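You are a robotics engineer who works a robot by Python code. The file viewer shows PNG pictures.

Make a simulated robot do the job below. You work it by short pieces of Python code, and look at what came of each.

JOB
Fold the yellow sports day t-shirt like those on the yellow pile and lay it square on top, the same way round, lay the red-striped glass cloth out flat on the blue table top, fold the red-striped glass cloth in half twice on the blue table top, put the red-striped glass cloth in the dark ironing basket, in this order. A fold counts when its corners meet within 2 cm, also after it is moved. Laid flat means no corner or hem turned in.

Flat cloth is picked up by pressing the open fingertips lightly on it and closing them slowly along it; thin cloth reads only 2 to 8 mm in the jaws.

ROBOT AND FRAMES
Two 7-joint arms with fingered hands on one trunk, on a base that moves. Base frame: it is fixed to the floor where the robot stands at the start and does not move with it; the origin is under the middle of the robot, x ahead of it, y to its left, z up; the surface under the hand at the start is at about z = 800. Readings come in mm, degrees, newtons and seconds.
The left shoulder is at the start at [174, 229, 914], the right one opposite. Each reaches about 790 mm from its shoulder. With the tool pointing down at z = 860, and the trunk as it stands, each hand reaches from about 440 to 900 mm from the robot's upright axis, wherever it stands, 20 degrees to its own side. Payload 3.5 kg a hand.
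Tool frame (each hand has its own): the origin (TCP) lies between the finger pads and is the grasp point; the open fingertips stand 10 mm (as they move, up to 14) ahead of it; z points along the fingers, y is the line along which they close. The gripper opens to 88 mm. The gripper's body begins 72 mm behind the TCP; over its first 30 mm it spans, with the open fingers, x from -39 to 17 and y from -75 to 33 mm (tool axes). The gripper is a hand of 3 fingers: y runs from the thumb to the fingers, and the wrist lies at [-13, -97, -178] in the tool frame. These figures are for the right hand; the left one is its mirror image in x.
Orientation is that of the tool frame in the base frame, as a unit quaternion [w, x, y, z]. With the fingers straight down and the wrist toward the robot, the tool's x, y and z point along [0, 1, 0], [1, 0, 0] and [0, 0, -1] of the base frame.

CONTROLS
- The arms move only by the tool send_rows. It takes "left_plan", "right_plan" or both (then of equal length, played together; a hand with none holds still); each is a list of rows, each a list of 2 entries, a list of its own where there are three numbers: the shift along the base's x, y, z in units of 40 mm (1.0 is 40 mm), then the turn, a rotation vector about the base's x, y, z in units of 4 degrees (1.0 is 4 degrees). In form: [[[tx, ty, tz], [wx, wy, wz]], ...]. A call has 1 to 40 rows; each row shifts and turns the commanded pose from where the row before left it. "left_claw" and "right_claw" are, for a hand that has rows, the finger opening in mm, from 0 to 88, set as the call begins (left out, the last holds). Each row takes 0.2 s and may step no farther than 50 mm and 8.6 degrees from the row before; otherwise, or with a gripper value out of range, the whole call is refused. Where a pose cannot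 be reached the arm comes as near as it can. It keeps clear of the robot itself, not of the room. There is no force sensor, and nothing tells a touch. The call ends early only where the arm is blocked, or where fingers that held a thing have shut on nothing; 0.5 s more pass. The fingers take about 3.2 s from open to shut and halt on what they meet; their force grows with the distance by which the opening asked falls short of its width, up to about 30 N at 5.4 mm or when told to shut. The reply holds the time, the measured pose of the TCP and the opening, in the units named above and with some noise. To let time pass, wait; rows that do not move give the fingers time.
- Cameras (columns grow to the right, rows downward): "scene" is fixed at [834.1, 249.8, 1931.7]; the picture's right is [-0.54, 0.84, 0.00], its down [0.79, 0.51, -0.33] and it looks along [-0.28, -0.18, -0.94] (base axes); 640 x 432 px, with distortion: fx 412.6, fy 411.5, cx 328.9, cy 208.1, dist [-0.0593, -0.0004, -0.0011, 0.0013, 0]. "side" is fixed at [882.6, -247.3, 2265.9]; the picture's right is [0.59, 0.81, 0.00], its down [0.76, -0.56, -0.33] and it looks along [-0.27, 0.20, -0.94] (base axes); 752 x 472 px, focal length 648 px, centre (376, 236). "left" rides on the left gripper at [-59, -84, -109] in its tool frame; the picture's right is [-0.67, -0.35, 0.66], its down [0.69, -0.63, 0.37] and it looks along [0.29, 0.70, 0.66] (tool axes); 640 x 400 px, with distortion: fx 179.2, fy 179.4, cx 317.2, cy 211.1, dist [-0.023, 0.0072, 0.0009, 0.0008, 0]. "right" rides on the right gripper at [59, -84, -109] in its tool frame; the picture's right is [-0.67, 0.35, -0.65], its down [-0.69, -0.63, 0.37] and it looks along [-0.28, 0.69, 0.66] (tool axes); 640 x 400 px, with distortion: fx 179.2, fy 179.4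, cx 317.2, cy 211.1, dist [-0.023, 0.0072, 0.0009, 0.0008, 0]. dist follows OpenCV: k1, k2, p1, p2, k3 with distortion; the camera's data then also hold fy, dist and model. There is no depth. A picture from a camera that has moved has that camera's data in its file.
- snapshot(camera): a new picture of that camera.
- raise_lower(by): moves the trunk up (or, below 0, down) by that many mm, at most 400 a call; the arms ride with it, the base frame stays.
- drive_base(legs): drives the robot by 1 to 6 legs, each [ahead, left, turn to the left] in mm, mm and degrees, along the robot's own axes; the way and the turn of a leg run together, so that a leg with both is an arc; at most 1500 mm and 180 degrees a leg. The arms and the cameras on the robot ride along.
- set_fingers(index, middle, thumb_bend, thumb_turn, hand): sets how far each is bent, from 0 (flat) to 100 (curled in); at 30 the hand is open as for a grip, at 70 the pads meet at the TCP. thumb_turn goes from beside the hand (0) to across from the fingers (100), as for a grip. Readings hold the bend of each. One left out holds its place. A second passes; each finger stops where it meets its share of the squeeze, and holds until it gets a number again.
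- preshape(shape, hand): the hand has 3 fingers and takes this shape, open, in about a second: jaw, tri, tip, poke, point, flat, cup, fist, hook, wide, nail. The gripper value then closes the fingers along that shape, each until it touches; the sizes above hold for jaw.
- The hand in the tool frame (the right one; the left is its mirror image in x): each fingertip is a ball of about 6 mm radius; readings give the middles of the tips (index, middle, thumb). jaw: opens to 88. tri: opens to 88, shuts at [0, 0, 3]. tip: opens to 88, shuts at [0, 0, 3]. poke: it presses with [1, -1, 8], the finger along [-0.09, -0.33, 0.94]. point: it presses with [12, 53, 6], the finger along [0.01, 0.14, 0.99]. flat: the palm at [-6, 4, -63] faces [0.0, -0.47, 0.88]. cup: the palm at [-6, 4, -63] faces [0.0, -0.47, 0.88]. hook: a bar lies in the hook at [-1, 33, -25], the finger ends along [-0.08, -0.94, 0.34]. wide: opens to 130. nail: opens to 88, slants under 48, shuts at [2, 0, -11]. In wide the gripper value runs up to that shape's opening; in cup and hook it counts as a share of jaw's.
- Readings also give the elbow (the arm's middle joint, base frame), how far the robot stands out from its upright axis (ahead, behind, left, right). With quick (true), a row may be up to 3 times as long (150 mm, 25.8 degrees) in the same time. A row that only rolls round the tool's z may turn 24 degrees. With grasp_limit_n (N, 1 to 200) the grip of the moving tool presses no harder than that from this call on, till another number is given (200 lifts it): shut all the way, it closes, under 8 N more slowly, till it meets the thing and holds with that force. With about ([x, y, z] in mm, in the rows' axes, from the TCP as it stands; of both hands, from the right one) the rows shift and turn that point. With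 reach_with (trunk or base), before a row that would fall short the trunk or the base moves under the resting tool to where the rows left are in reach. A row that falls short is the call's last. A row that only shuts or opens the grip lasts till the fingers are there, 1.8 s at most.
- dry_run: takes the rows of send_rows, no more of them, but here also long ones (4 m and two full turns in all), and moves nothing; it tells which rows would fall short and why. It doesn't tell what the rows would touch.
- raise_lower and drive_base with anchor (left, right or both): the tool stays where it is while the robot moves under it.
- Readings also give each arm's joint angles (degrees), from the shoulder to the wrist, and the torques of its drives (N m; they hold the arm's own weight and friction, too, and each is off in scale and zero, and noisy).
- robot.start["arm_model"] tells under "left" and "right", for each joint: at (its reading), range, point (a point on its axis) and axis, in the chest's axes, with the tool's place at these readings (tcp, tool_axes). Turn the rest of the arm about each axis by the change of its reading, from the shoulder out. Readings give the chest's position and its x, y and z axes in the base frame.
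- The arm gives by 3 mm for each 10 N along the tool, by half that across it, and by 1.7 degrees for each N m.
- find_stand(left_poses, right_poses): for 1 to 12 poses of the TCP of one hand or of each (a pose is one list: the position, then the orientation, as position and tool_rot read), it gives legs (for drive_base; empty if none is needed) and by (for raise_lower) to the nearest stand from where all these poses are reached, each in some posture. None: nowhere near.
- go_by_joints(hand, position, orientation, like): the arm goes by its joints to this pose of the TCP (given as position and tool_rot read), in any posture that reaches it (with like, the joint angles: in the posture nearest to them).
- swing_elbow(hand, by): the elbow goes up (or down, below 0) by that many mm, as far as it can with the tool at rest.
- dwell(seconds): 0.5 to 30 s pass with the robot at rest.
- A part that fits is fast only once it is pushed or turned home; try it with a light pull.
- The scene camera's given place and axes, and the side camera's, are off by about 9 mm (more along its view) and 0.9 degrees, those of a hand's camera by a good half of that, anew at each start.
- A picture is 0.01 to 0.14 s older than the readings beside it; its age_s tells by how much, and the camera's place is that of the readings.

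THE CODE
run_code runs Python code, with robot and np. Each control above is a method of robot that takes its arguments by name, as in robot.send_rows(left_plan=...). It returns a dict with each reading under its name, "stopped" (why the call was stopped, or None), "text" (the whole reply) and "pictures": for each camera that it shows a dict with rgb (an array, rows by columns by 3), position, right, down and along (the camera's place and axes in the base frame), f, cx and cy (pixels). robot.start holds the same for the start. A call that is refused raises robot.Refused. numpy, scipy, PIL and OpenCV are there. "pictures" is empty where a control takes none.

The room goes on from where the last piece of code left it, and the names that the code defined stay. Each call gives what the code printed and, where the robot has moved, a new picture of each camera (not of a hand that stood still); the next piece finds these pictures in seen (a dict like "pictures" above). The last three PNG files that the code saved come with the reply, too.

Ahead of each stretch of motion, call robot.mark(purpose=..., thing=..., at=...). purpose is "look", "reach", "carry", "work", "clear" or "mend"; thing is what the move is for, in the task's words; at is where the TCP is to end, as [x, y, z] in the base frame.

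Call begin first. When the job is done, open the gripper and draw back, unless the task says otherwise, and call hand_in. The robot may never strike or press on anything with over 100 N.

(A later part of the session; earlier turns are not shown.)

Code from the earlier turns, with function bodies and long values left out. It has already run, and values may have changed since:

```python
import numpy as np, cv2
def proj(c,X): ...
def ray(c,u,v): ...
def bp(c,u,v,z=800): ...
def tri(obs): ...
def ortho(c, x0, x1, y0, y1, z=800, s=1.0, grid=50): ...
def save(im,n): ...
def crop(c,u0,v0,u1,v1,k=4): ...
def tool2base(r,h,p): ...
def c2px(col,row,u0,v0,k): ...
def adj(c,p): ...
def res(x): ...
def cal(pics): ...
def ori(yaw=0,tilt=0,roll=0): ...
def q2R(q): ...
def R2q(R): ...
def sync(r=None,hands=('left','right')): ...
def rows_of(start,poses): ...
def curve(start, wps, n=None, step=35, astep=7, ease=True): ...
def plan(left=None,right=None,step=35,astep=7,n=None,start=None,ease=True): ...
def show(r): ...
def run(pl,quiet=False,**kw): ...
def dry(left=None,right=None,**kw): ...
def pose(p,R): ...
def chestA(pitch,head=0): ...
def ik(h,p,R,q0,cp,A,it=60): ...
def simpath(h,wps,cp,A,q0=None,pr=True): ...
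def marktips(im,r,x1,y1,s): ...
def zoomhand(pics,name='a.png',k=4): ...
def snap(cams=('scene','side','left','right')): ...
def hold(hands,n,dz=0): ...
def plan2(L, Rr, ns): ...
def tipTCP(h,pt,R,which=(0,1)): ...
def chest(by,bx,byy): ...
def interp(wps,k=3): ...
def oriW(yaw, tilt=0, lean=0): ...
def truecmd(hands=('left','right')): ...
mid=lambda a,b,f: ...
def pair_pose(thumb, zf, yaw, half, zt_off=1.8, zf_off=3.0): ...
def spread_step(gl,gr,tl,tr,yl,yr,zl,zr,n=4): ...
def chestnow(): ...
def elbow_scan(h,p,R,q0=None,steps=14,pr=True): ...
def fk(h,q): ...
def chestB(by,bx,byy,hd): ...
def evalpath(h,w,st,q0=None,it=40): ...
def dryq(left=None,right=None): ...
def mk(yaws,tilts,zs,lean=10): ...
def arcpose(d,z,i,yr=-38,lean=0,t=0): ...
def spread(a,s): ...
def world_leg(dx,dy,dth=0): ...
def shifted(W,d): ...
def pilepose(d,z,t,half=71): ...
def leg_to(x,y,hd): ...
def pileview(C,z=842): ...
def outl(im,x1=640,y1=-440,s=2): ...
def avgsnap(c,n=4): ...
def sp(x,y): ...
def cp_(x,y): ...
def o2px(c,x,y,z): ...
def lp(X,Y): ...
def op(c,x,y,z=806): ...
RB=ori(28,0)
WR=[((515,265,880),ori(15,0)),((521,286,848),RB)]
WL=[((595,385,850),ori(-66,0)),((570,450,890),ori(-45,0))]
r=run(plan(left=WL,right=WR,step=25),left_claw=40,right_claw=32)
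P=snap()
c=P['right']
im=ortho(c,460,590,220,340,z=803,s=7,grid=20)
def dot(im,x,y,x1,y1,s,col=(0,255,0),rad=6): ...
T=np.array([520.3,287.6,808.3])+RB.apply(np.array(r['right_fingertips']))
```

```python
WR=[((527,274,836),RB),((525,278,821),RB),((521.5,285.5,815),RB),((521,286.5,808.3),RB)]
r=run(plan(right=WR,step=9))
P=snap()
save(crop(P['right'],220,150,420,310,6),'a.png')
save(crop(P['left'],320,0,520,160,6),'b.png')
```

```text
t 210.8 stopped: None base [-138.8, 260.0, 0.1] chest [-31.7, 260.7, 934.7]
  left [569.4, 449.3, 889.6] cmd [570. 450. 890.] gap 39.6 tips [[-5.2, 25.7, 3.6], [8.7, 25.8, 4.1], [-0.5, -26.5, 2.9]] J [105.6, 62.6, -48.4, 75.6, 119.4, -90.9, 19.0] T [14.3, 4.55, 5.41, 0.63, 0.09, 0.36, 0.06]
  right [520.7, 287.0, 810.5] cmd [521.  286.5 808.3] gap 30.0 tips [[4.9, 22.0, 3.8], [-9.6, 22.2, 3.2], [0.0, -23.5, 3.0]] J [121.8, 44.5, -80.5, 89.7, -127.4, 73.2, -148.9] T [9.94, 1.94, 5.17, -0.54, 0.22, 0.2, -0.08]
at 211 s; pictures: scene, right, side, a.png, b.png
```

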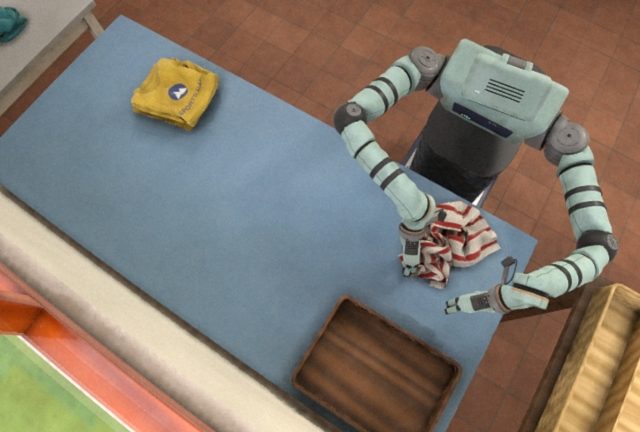

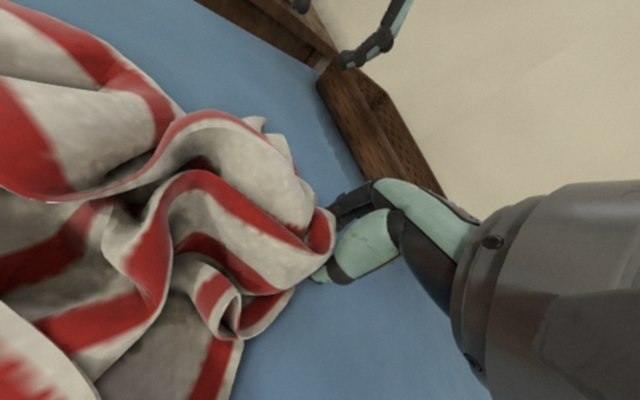

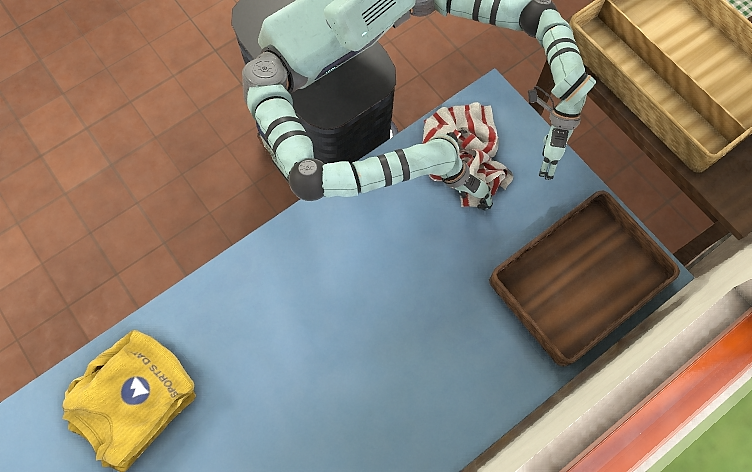

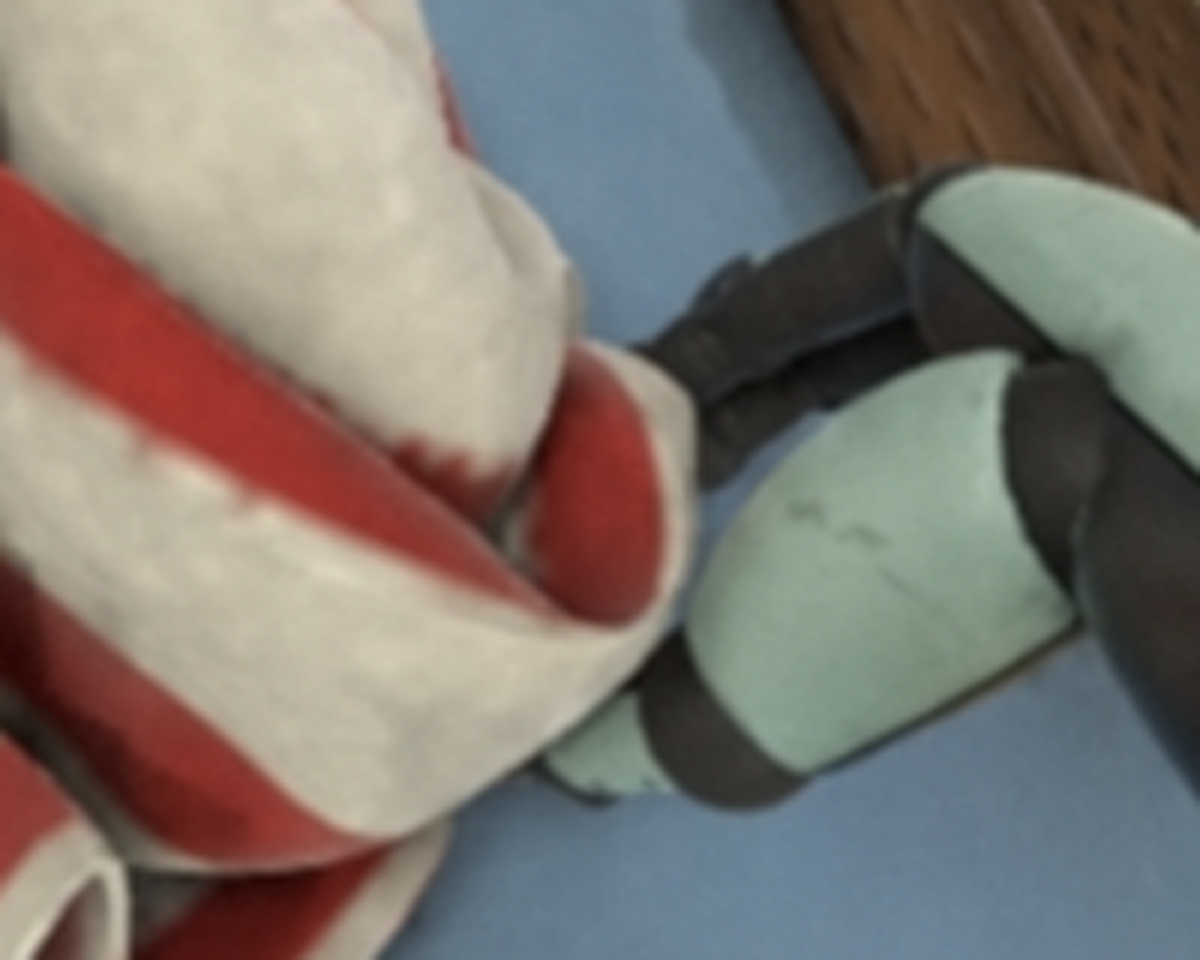

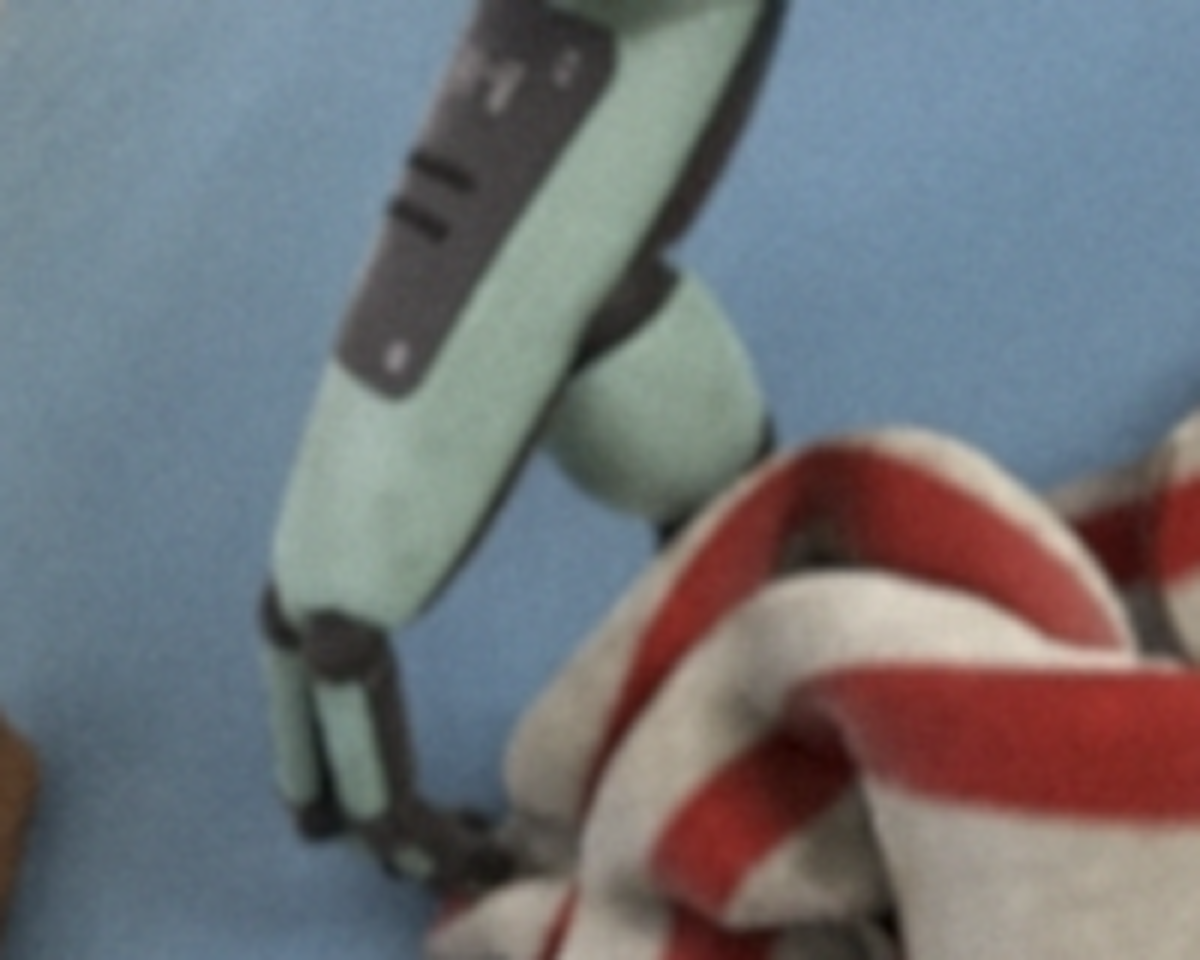

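```python
r=run(hold(['right'],7,0),right_claw=0)
robot.mark(purpose='work',thing='red-striped glass cloth',at=[560,230,860])
r=run(plan(right=[((530,275,820),RB),((560,230,860),RB)],step=15))
P=snap()
save(crop(P['right'],180,120,440,330,5),'a.png')
save(np.hstack([ortho(P['side'],380,660,150,470,z=806,s=2.5,grid=50),ortho(P['scene'],380,660,150,470,z=806,s=2.5,grid=50)]),'b.png')
save(crop(P['left'],300,0,640,260,4),'c.png')
```

```text
t 213.9 stopped: None base [-138.8, 260.0, 0.1] chest [-31.6, 260.9, 934.6]
  left [569.4, 449.5, 889.6] cmd [570. 450. 890.] gap 39.6 tips [[-5.2, 25.7, 3.6], [8.7, 25.8, 4.1], [-0.5, -26.5, 2.9]] J [105.6, 62.6, -48.4, 75.6, 119.4, -91.0, 19.1] T [14.73, 4.66, 5.38, 0.45, 0.12, 0.29, 0.03]
  right [520.7, 287.4, 810.4] cmd [521.  286.5 808.3] gap 0.0 tips [[6.6, 0.2, 3.4], [-10.2, -0.3, 3.6], [-3.0, -7.2, 1.7]] J [121.8, 44.5, -80.5, 89.7, -127.4, 73.3, -149.0] T [10.11, 2.5, 5.08, -0.66, 0.03, 0.18, -0.02]
t 216.1 stopped: None base [-138.8, 260.0, 0.1] chest [-30.8, 260.6, 934.4]
  left [569.7, 449.4, 889.4] cmd [570. 450. 890.] gap 39.6 tips [[-5.2, 25.7, 3.6], [8.7, 25.8, 4.1], [-0.5, -26.5, 2.9]] J [105.7, 62.7, -48.4, 75.8, 119.4, -91.0, 19.1] T [14.72, 4.62, 5.43, 0.4, 0.13, 0.29, 0.03]
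  right [559.6, 230.4, 859.9] cmd [560. 230. 860.] gap 0.0 tips [[3.0, -12.1, -3.0], [-9.9, 2.5, 4.7], [-4.8, 1.0, -0.8]] J [124.2, 50.5, -78.5, 82.6, -118.0, 74.1, -164.1] T [12.12, 2.38, 7.57, -1.04, -0.17, -0.31, 0.05]
at 216 s; pictures: scene, right, side, a.png, b.png, c.png
```

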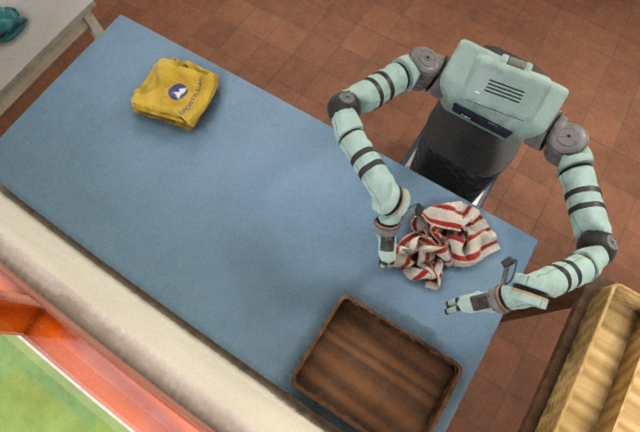

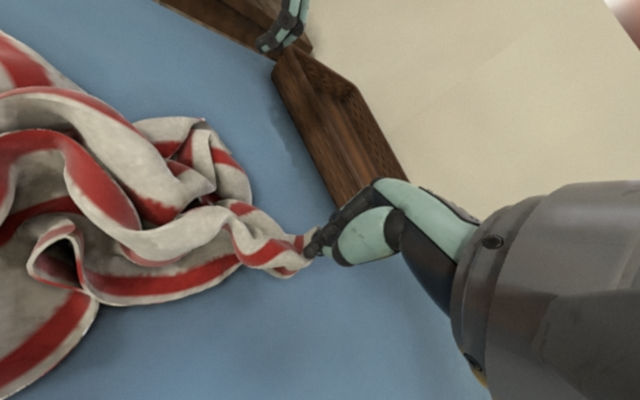

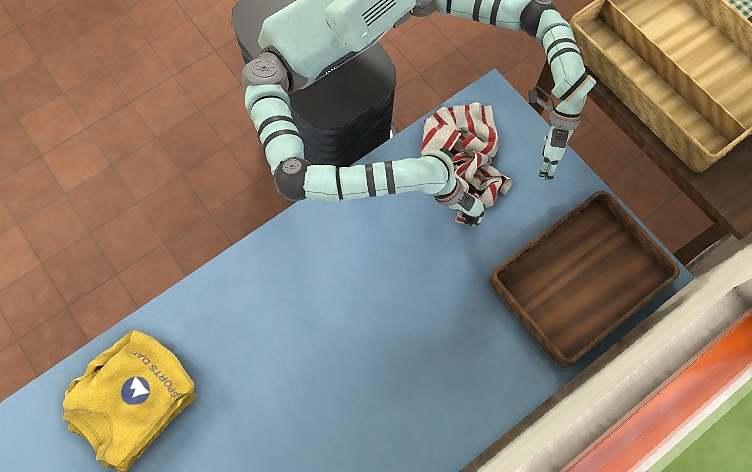

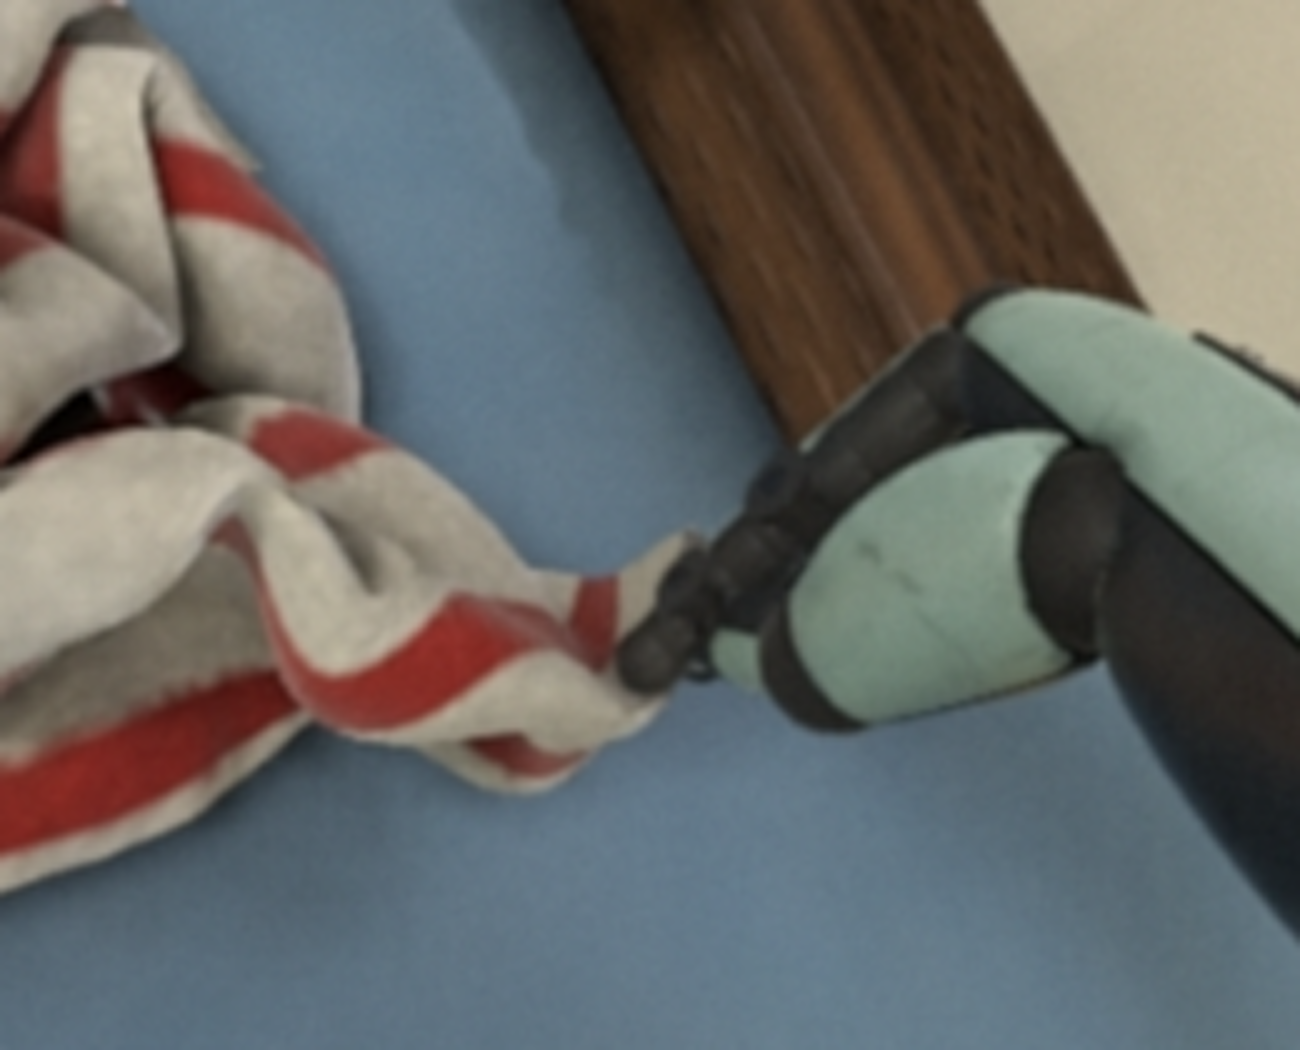

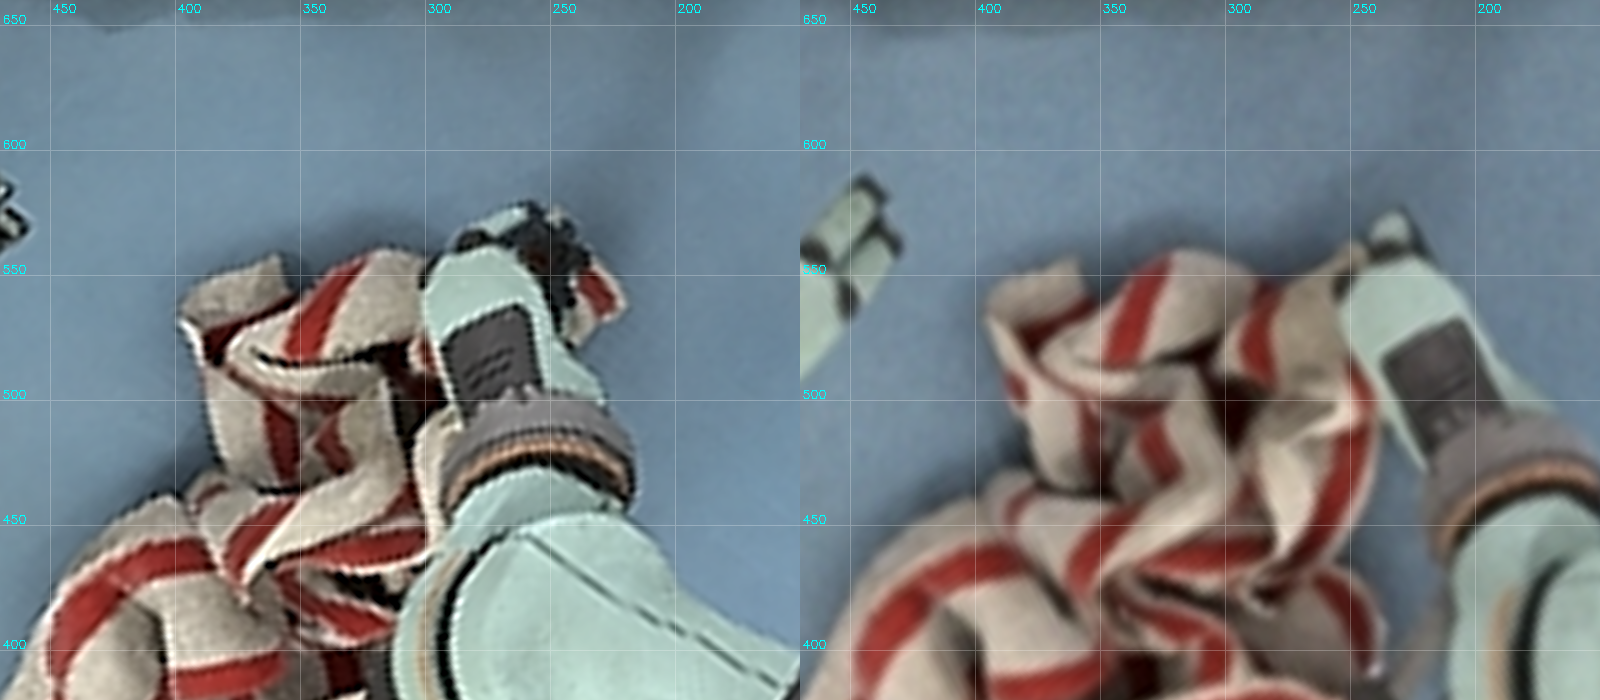

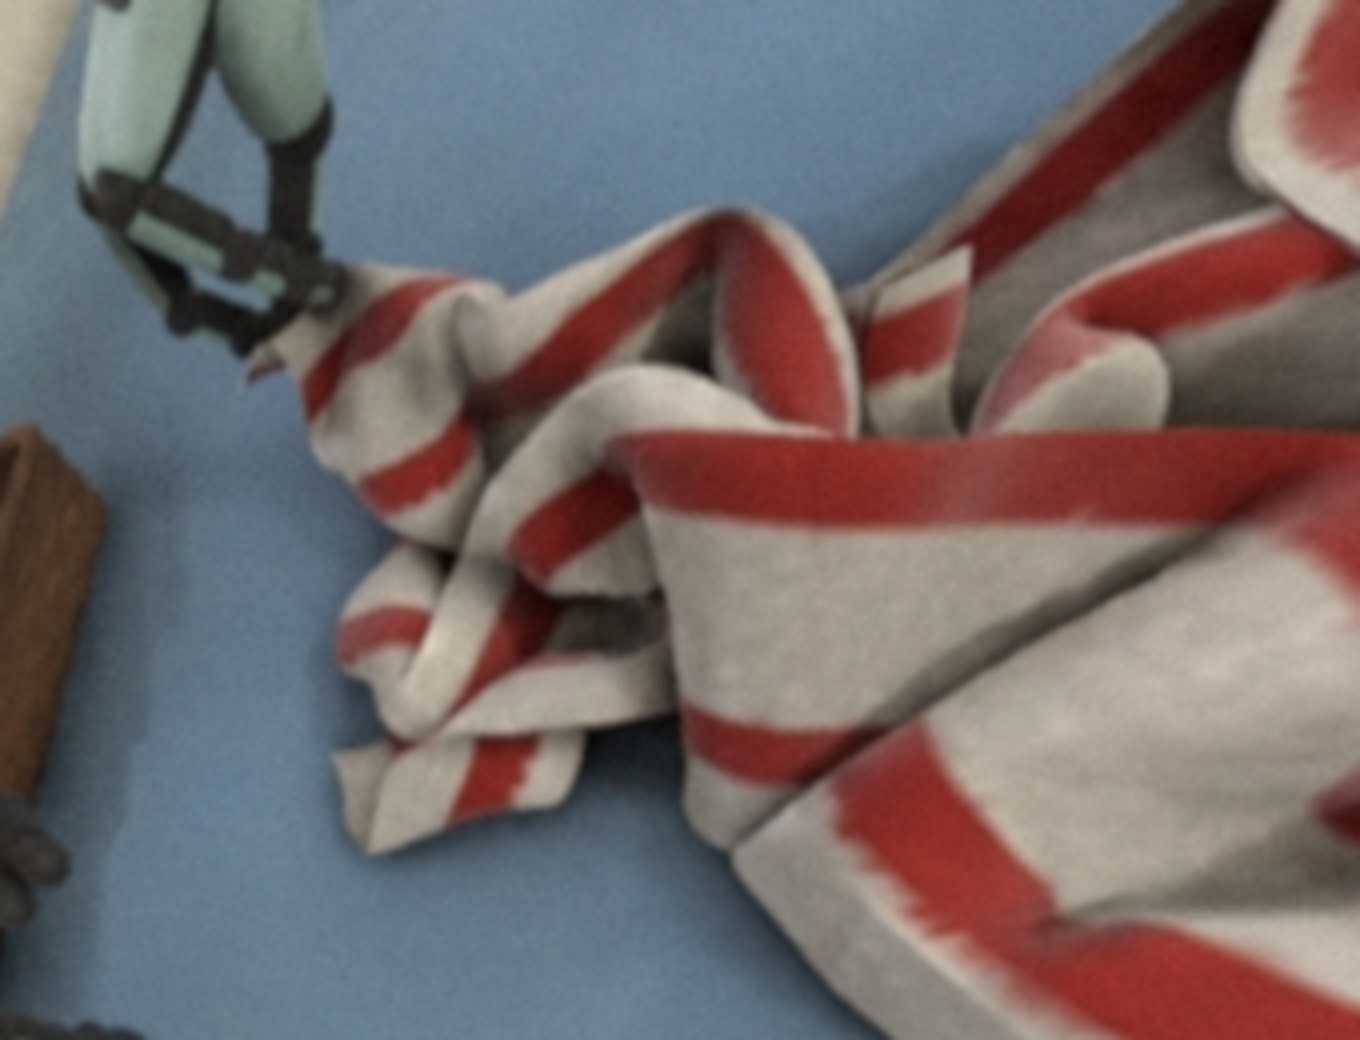

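```python
robot.mark(purpose='work',thing='red-striped glass cloth',at=[580,165,925])
r=run(plan(right=[((580,165,925),ori(10,0))],step=15))
P=snap()
save(crop(P['right'],120,80,440,330,4),'a.png')
save(np.hstack([ortho(P['side'],380,660,100,470,z=806,s=2.5,grid=50),ortho(P['scene'],380,660,100,470,z=806,s=2.5,grid=50)]),'b.png')
save(crop(P['left'],300,0,640,260,4),'c.png')
```

```text
t 218.2 stopped: None base [-138.8, 260.0, 0.1] chest [-30.8, 260.5, 934.4]
  left [569.8, 449.2, 889.3] cmd [570. 450. 890.] gap 39.6 tips [[-5.2, 25.7, 3.6], [8.7, 25.8, 4.1], [-0.5, -26.5, 2.9]] J [105.6, 62.7, -48.4, 75.8, 119.4, -91.0, 19.1] T [14.87, 4.84, 5.51, 0.46, 0.11, 0.29, 0.05]
  right [579.9, 164.7, 925.4] cmd [580. 165. 925.] gap 0.0 tips [[3.0, -12.1, -3.0], [-9.9, 2.5, 4.7], [-4.8, 1.0, -0.8]] J [132.3, 55.0, -81.9, 77.5, -120.1, 85.1, -159.7] T [12.48, 2.51, 7.1, -1.62, -0.13, -0.25, -0.03]
at 218 s; pictures: scene, right, side, a.png, b.png, c.png
```

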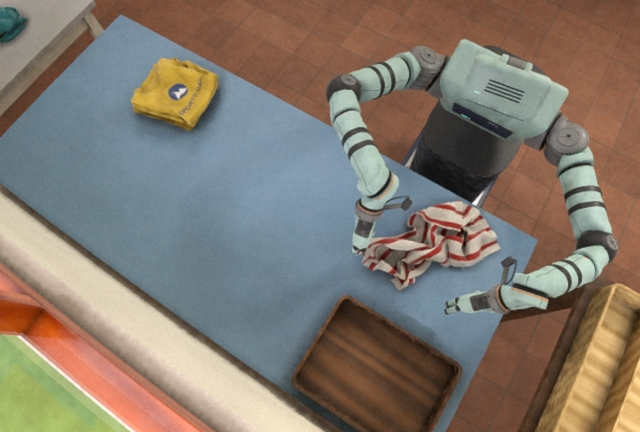

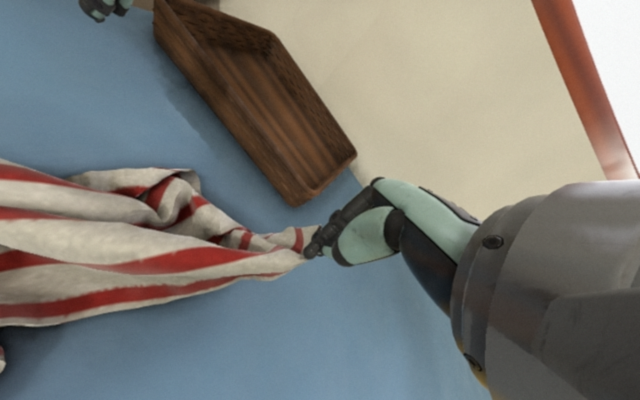

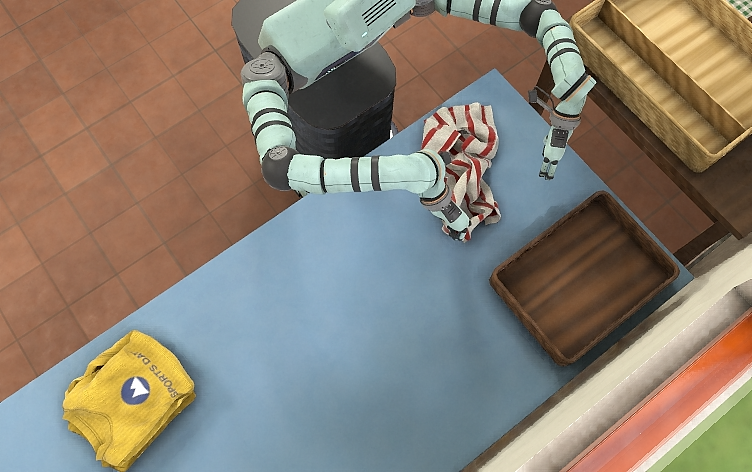

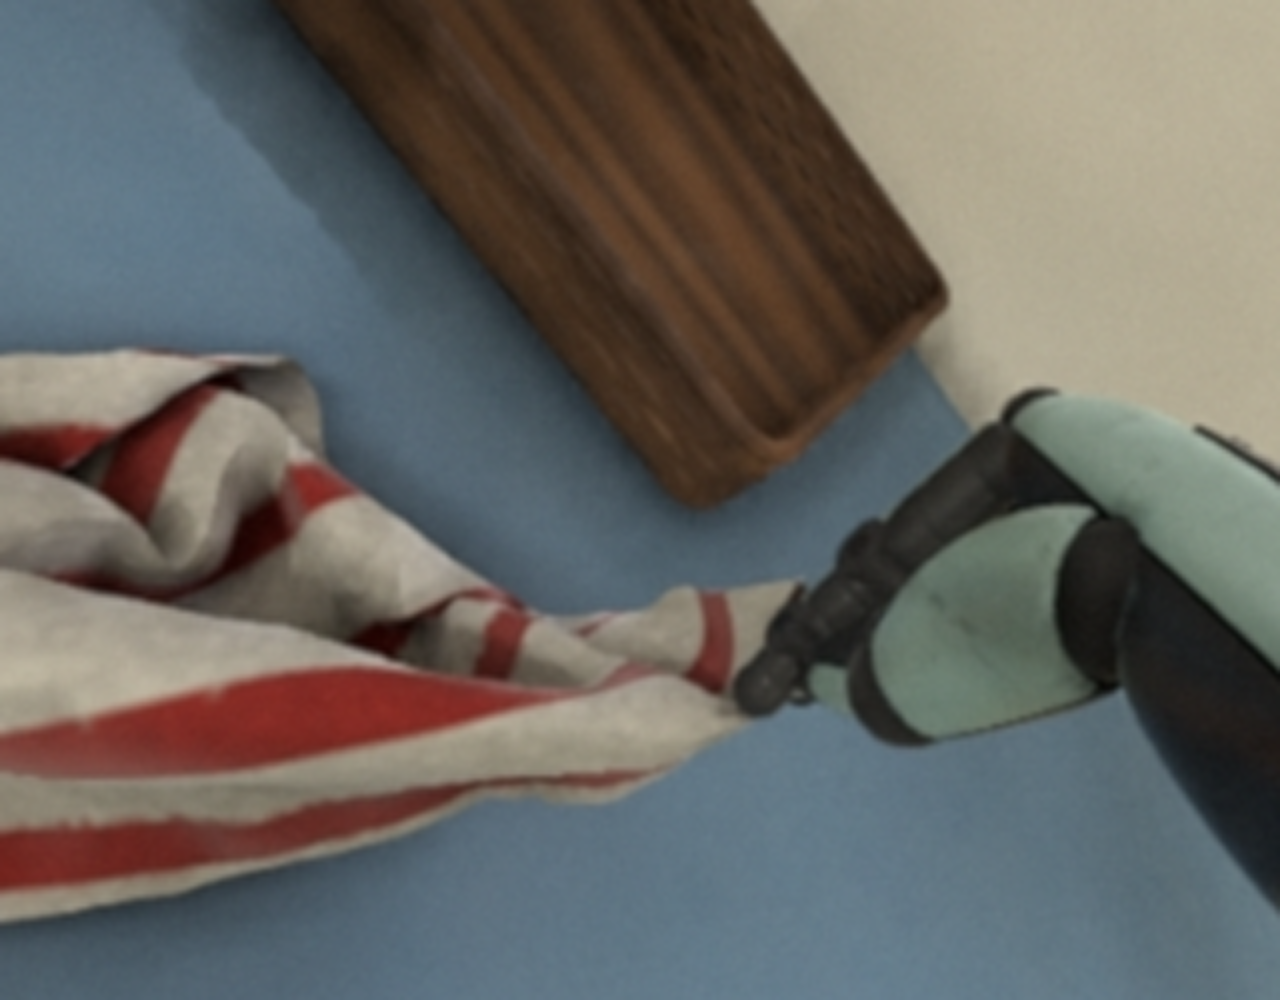

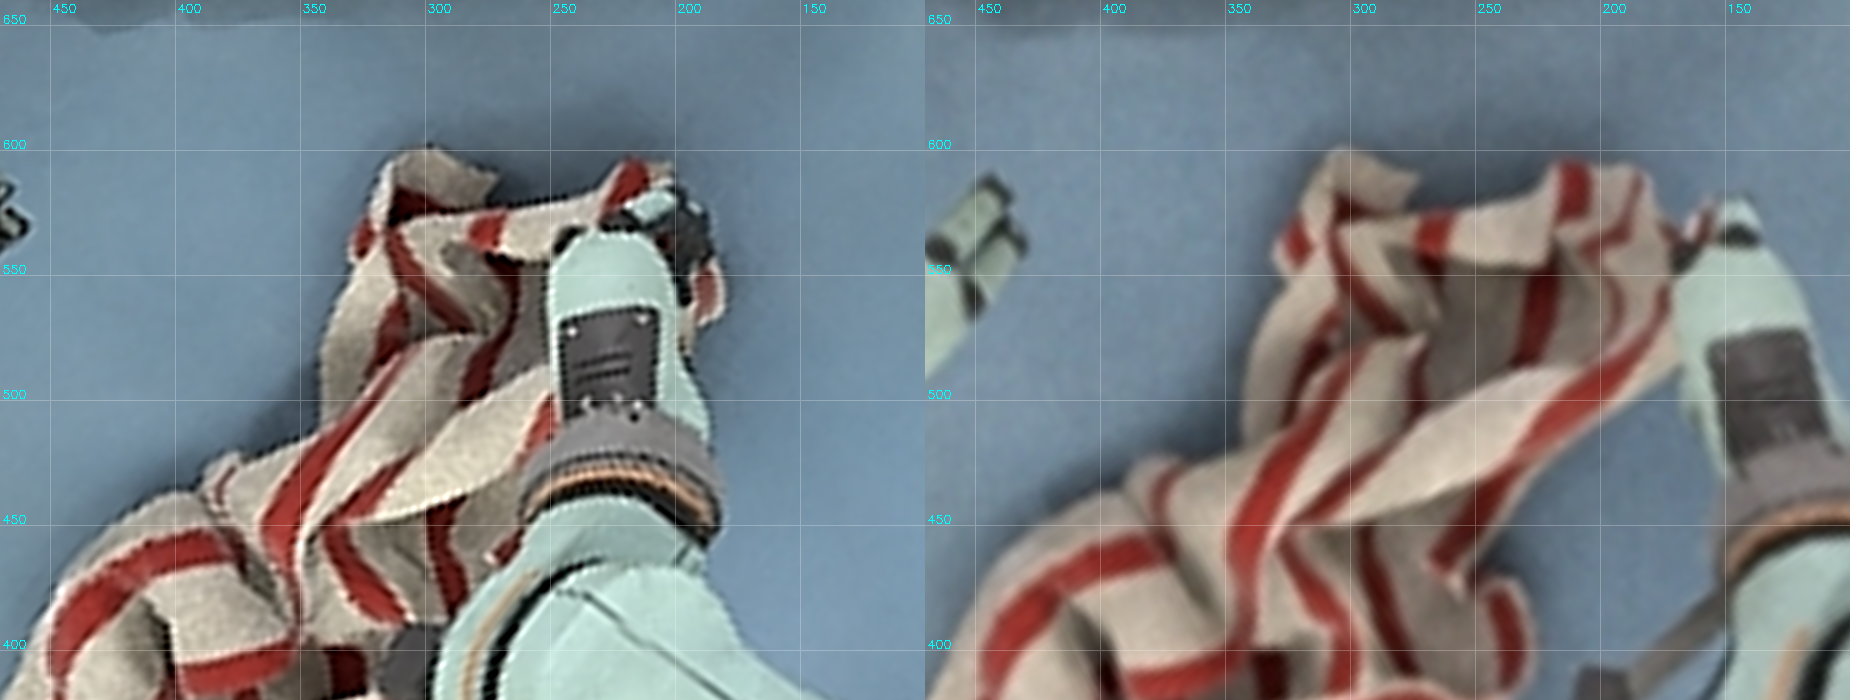

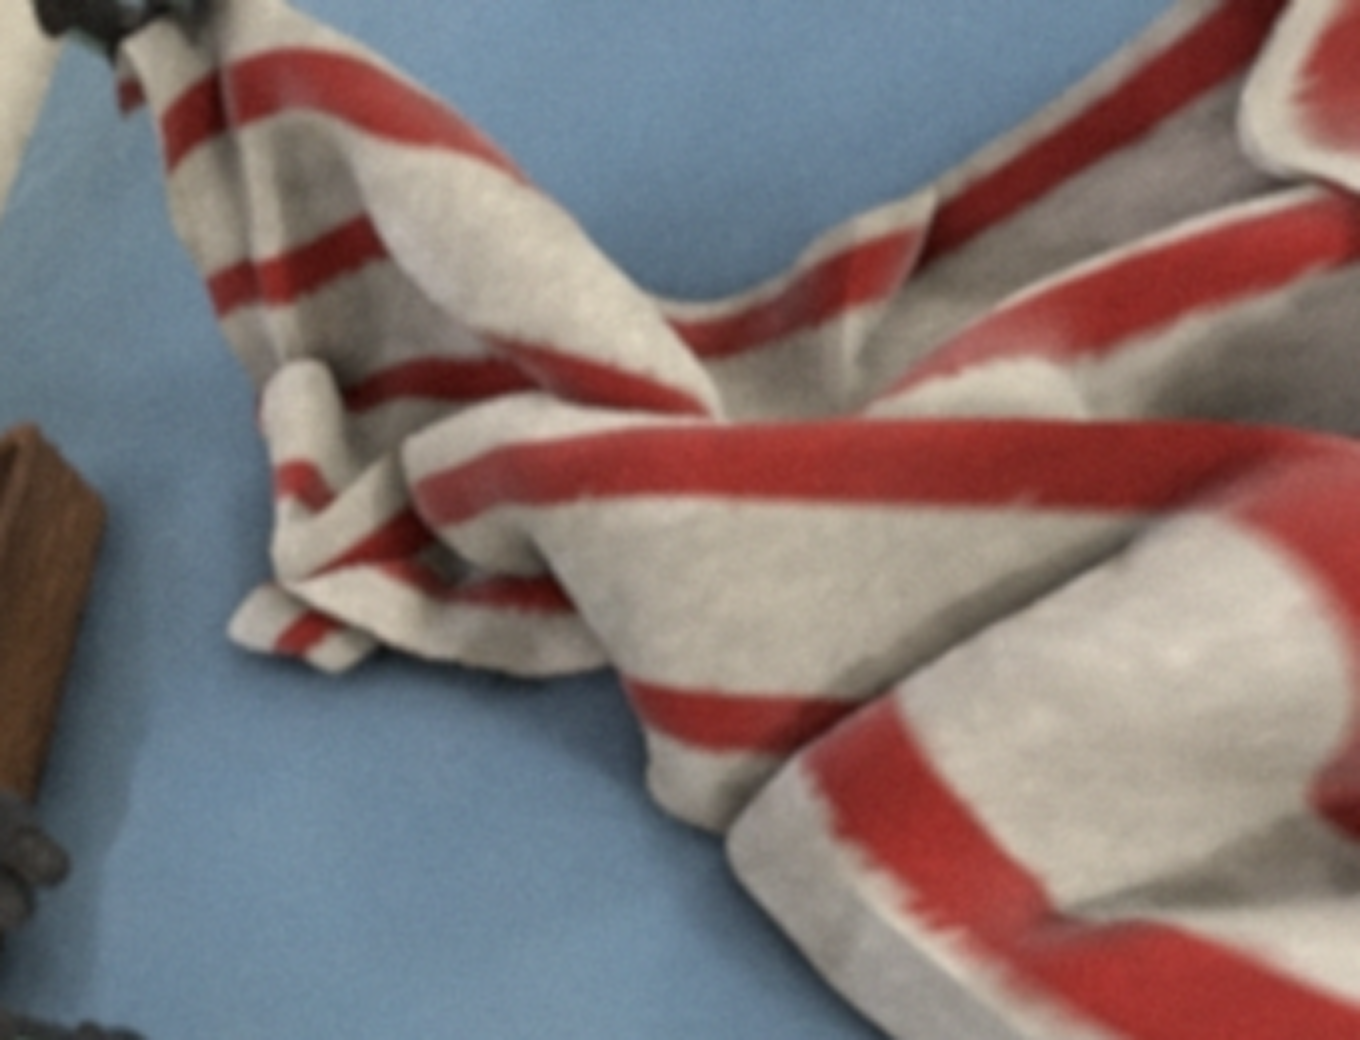

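```python
W=[((565,175,1060),ori(8,10))]
print(dryq(right=W))
robot.mark(purpose='work',thing='red-striped glass cloth',at=[565,175,1060])
r=run(plan(right=W,step=18))
P=snap()
save(crop(P['right'],60,80,440,380,3),'a.png')
save(np.hstack([ortho(P['side'],330,660,100,470,z=806,s=2.5,grid=50),ortho(P['scene'],330,660,100,470,z=806,s=2.5,grid=50)]),'b.png')
save(crop(P['left'],300,0,640,260,4),'c.png')
```

```text
every row is in reach
t 220.4 stopped: None base [-138.8, 260.0, 0.1] chest [-31.0, 260.6, 934.5]
  left [569.7, 449.3, 889.3] cmd [570. 450. 890.] gap 39.6 tips [[-5.2, 25.7, 3.6], [8.7, 25.8, 4.1], [-0.5, -26.5, 2.9]] J [105.6, 62.7, -48.4, 75.7, 119.4, -91.0, 19.1] T [14.76, 4.43, 5.5, 0.51, 0.11, 0.28, 0.04]
  right [565.1, 174.6, 1061.0] cmd [ 565.  175. 1060.] gap 0.0 tips [[3.0, -12.1, -3.0], [-9.9, 2.5, 4.7], [-4.8, 1.0, -0.8]] J [145.9, 54.3, -81.6, 72.2, -121.5, 91.1, -162.4] T [11.42, 1.42, 6.0, -1.83, -0.3, -0.32, 0.08]
at 221 s; pictures: scene, right, side, a.png, b.png, c.png
```

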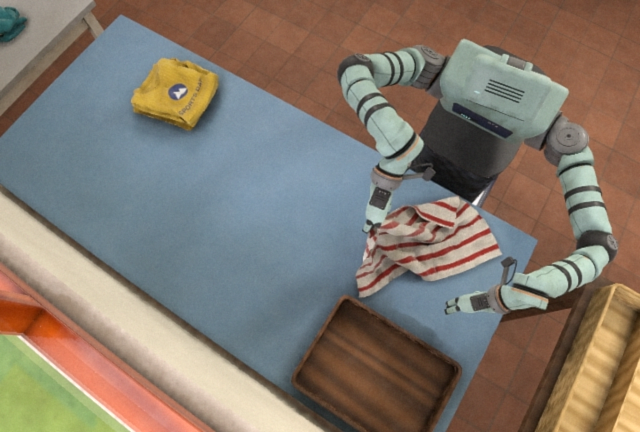

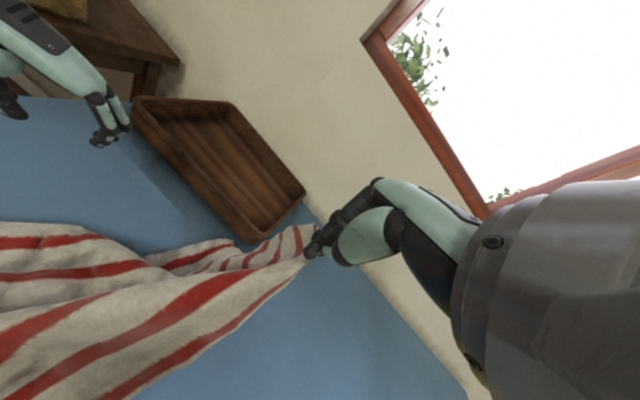

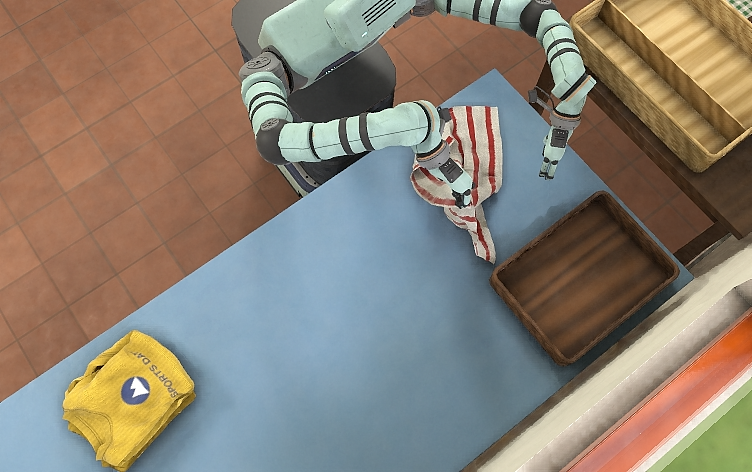

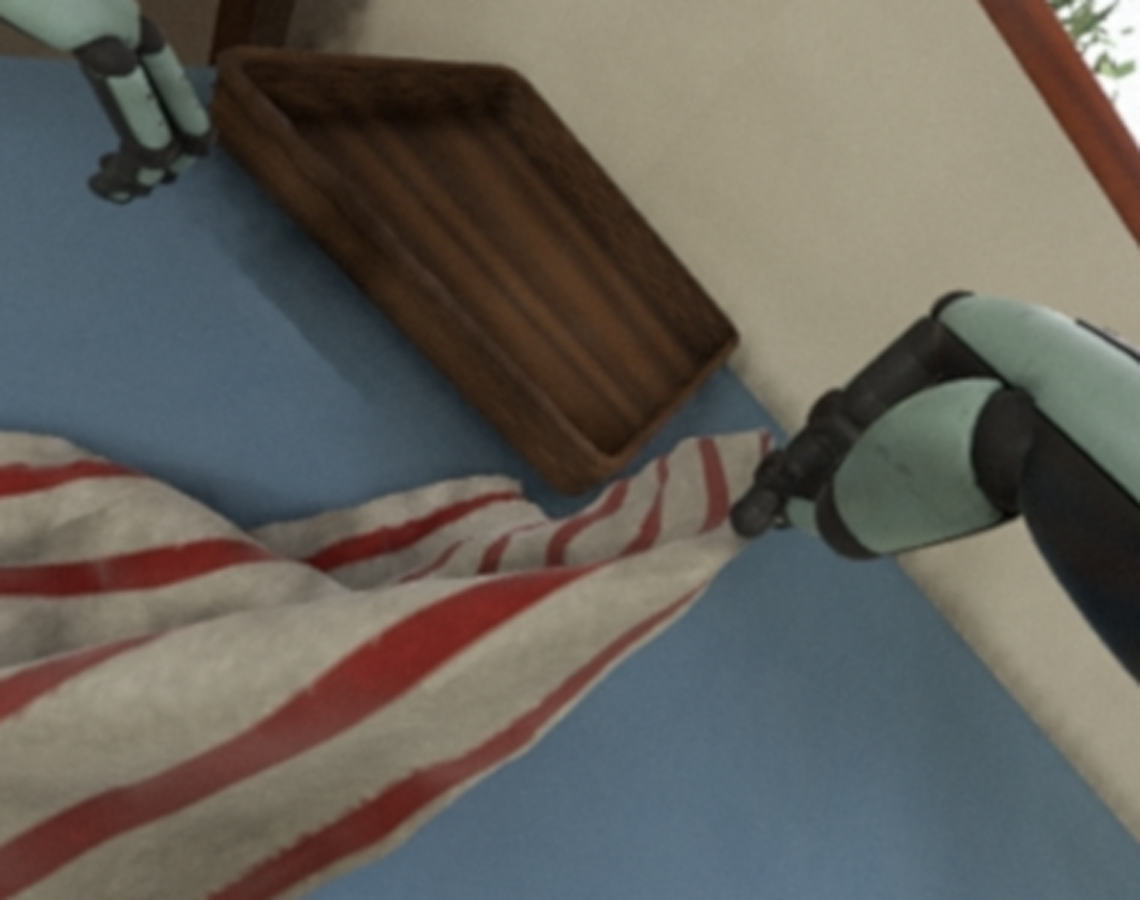

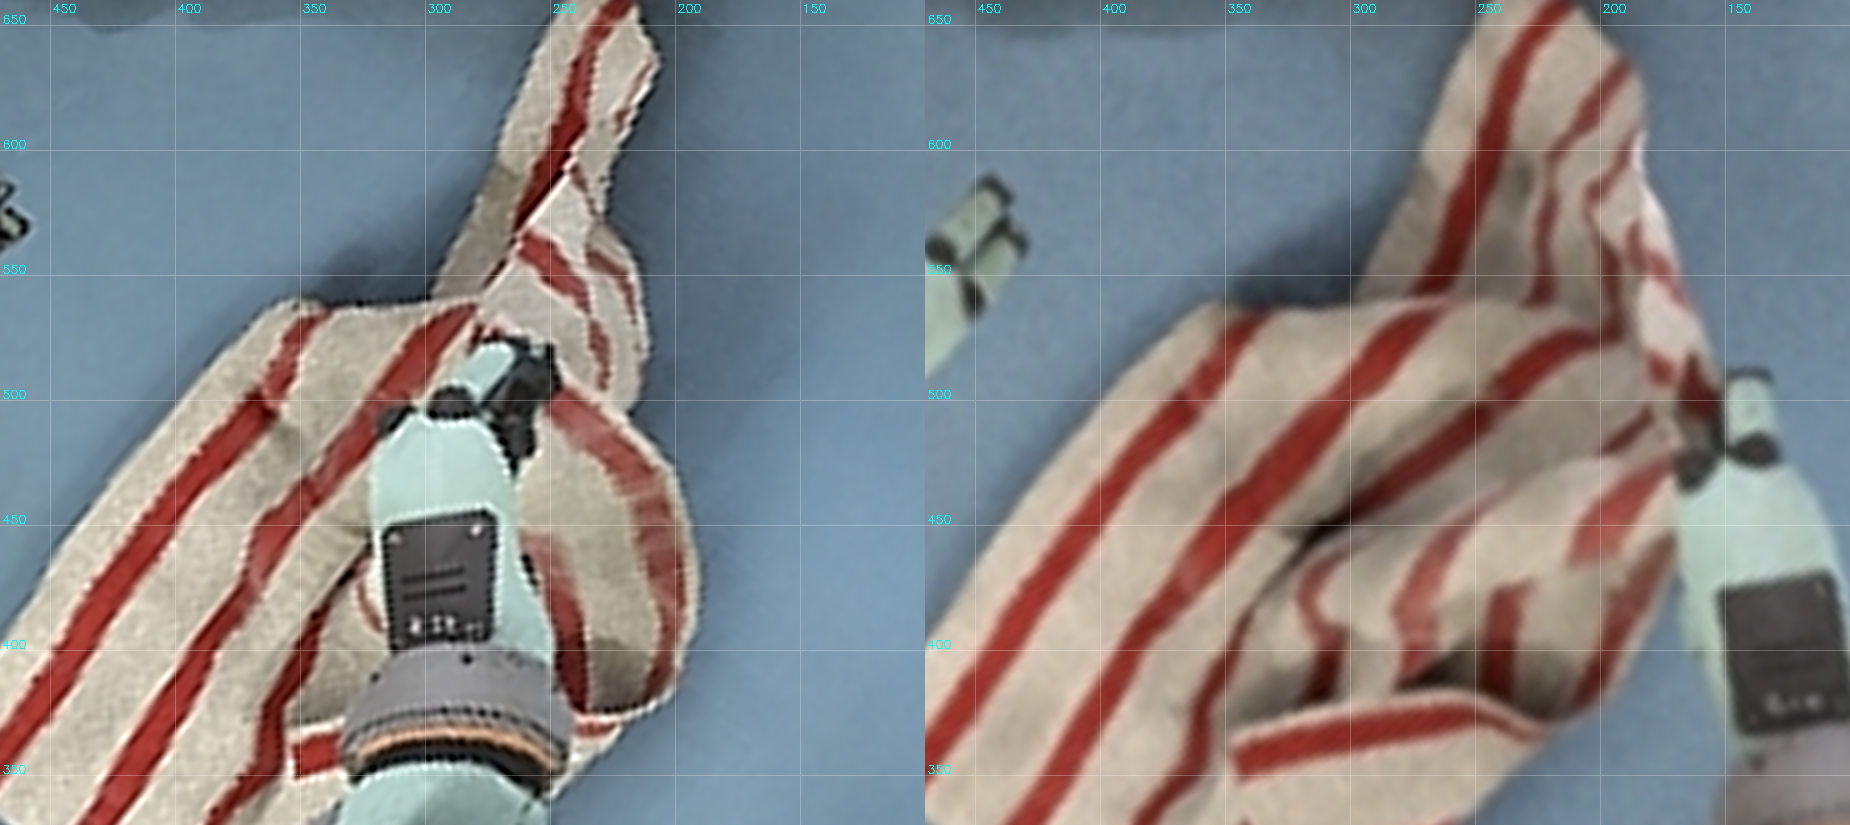

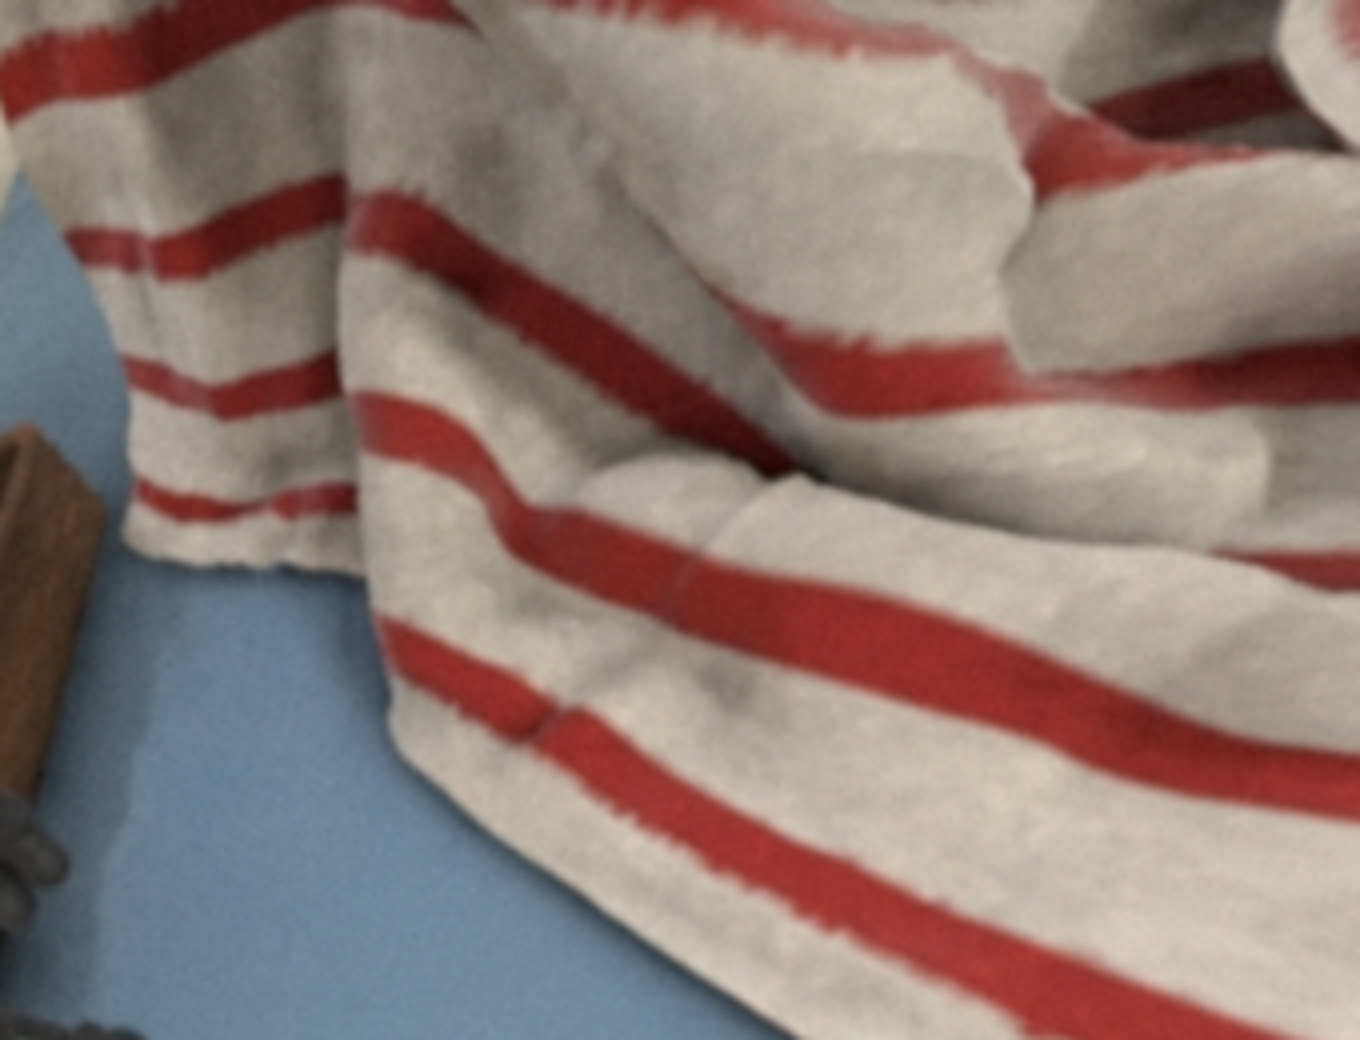

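```python
W=[((510,120,1050),ori(12,6)),((495,30,985),ori(14,3)),((500,-25,925),ori(15,0))]
WL=[((570,420,895),ori(-40,0)),((580,380,895),ori(-35,0))]
print(dryq(right=W)); print(evalpath('right',W,(25,-138.8,260,0.1)))
```

```text
right hand would fall short: row 3 (row 3: joint 1, 7 at its end (1 is at the shoulder); short by 11.0 mm and 1.0 degrees; another posture of the arm 
([0, 0, 5], array([ 166.64339347,   86.08417432, -131.18913215,   99.56438736,
        -90.43829996,   60.41786103, -172.        ]))
at 221 s; pictures: scene, side
```

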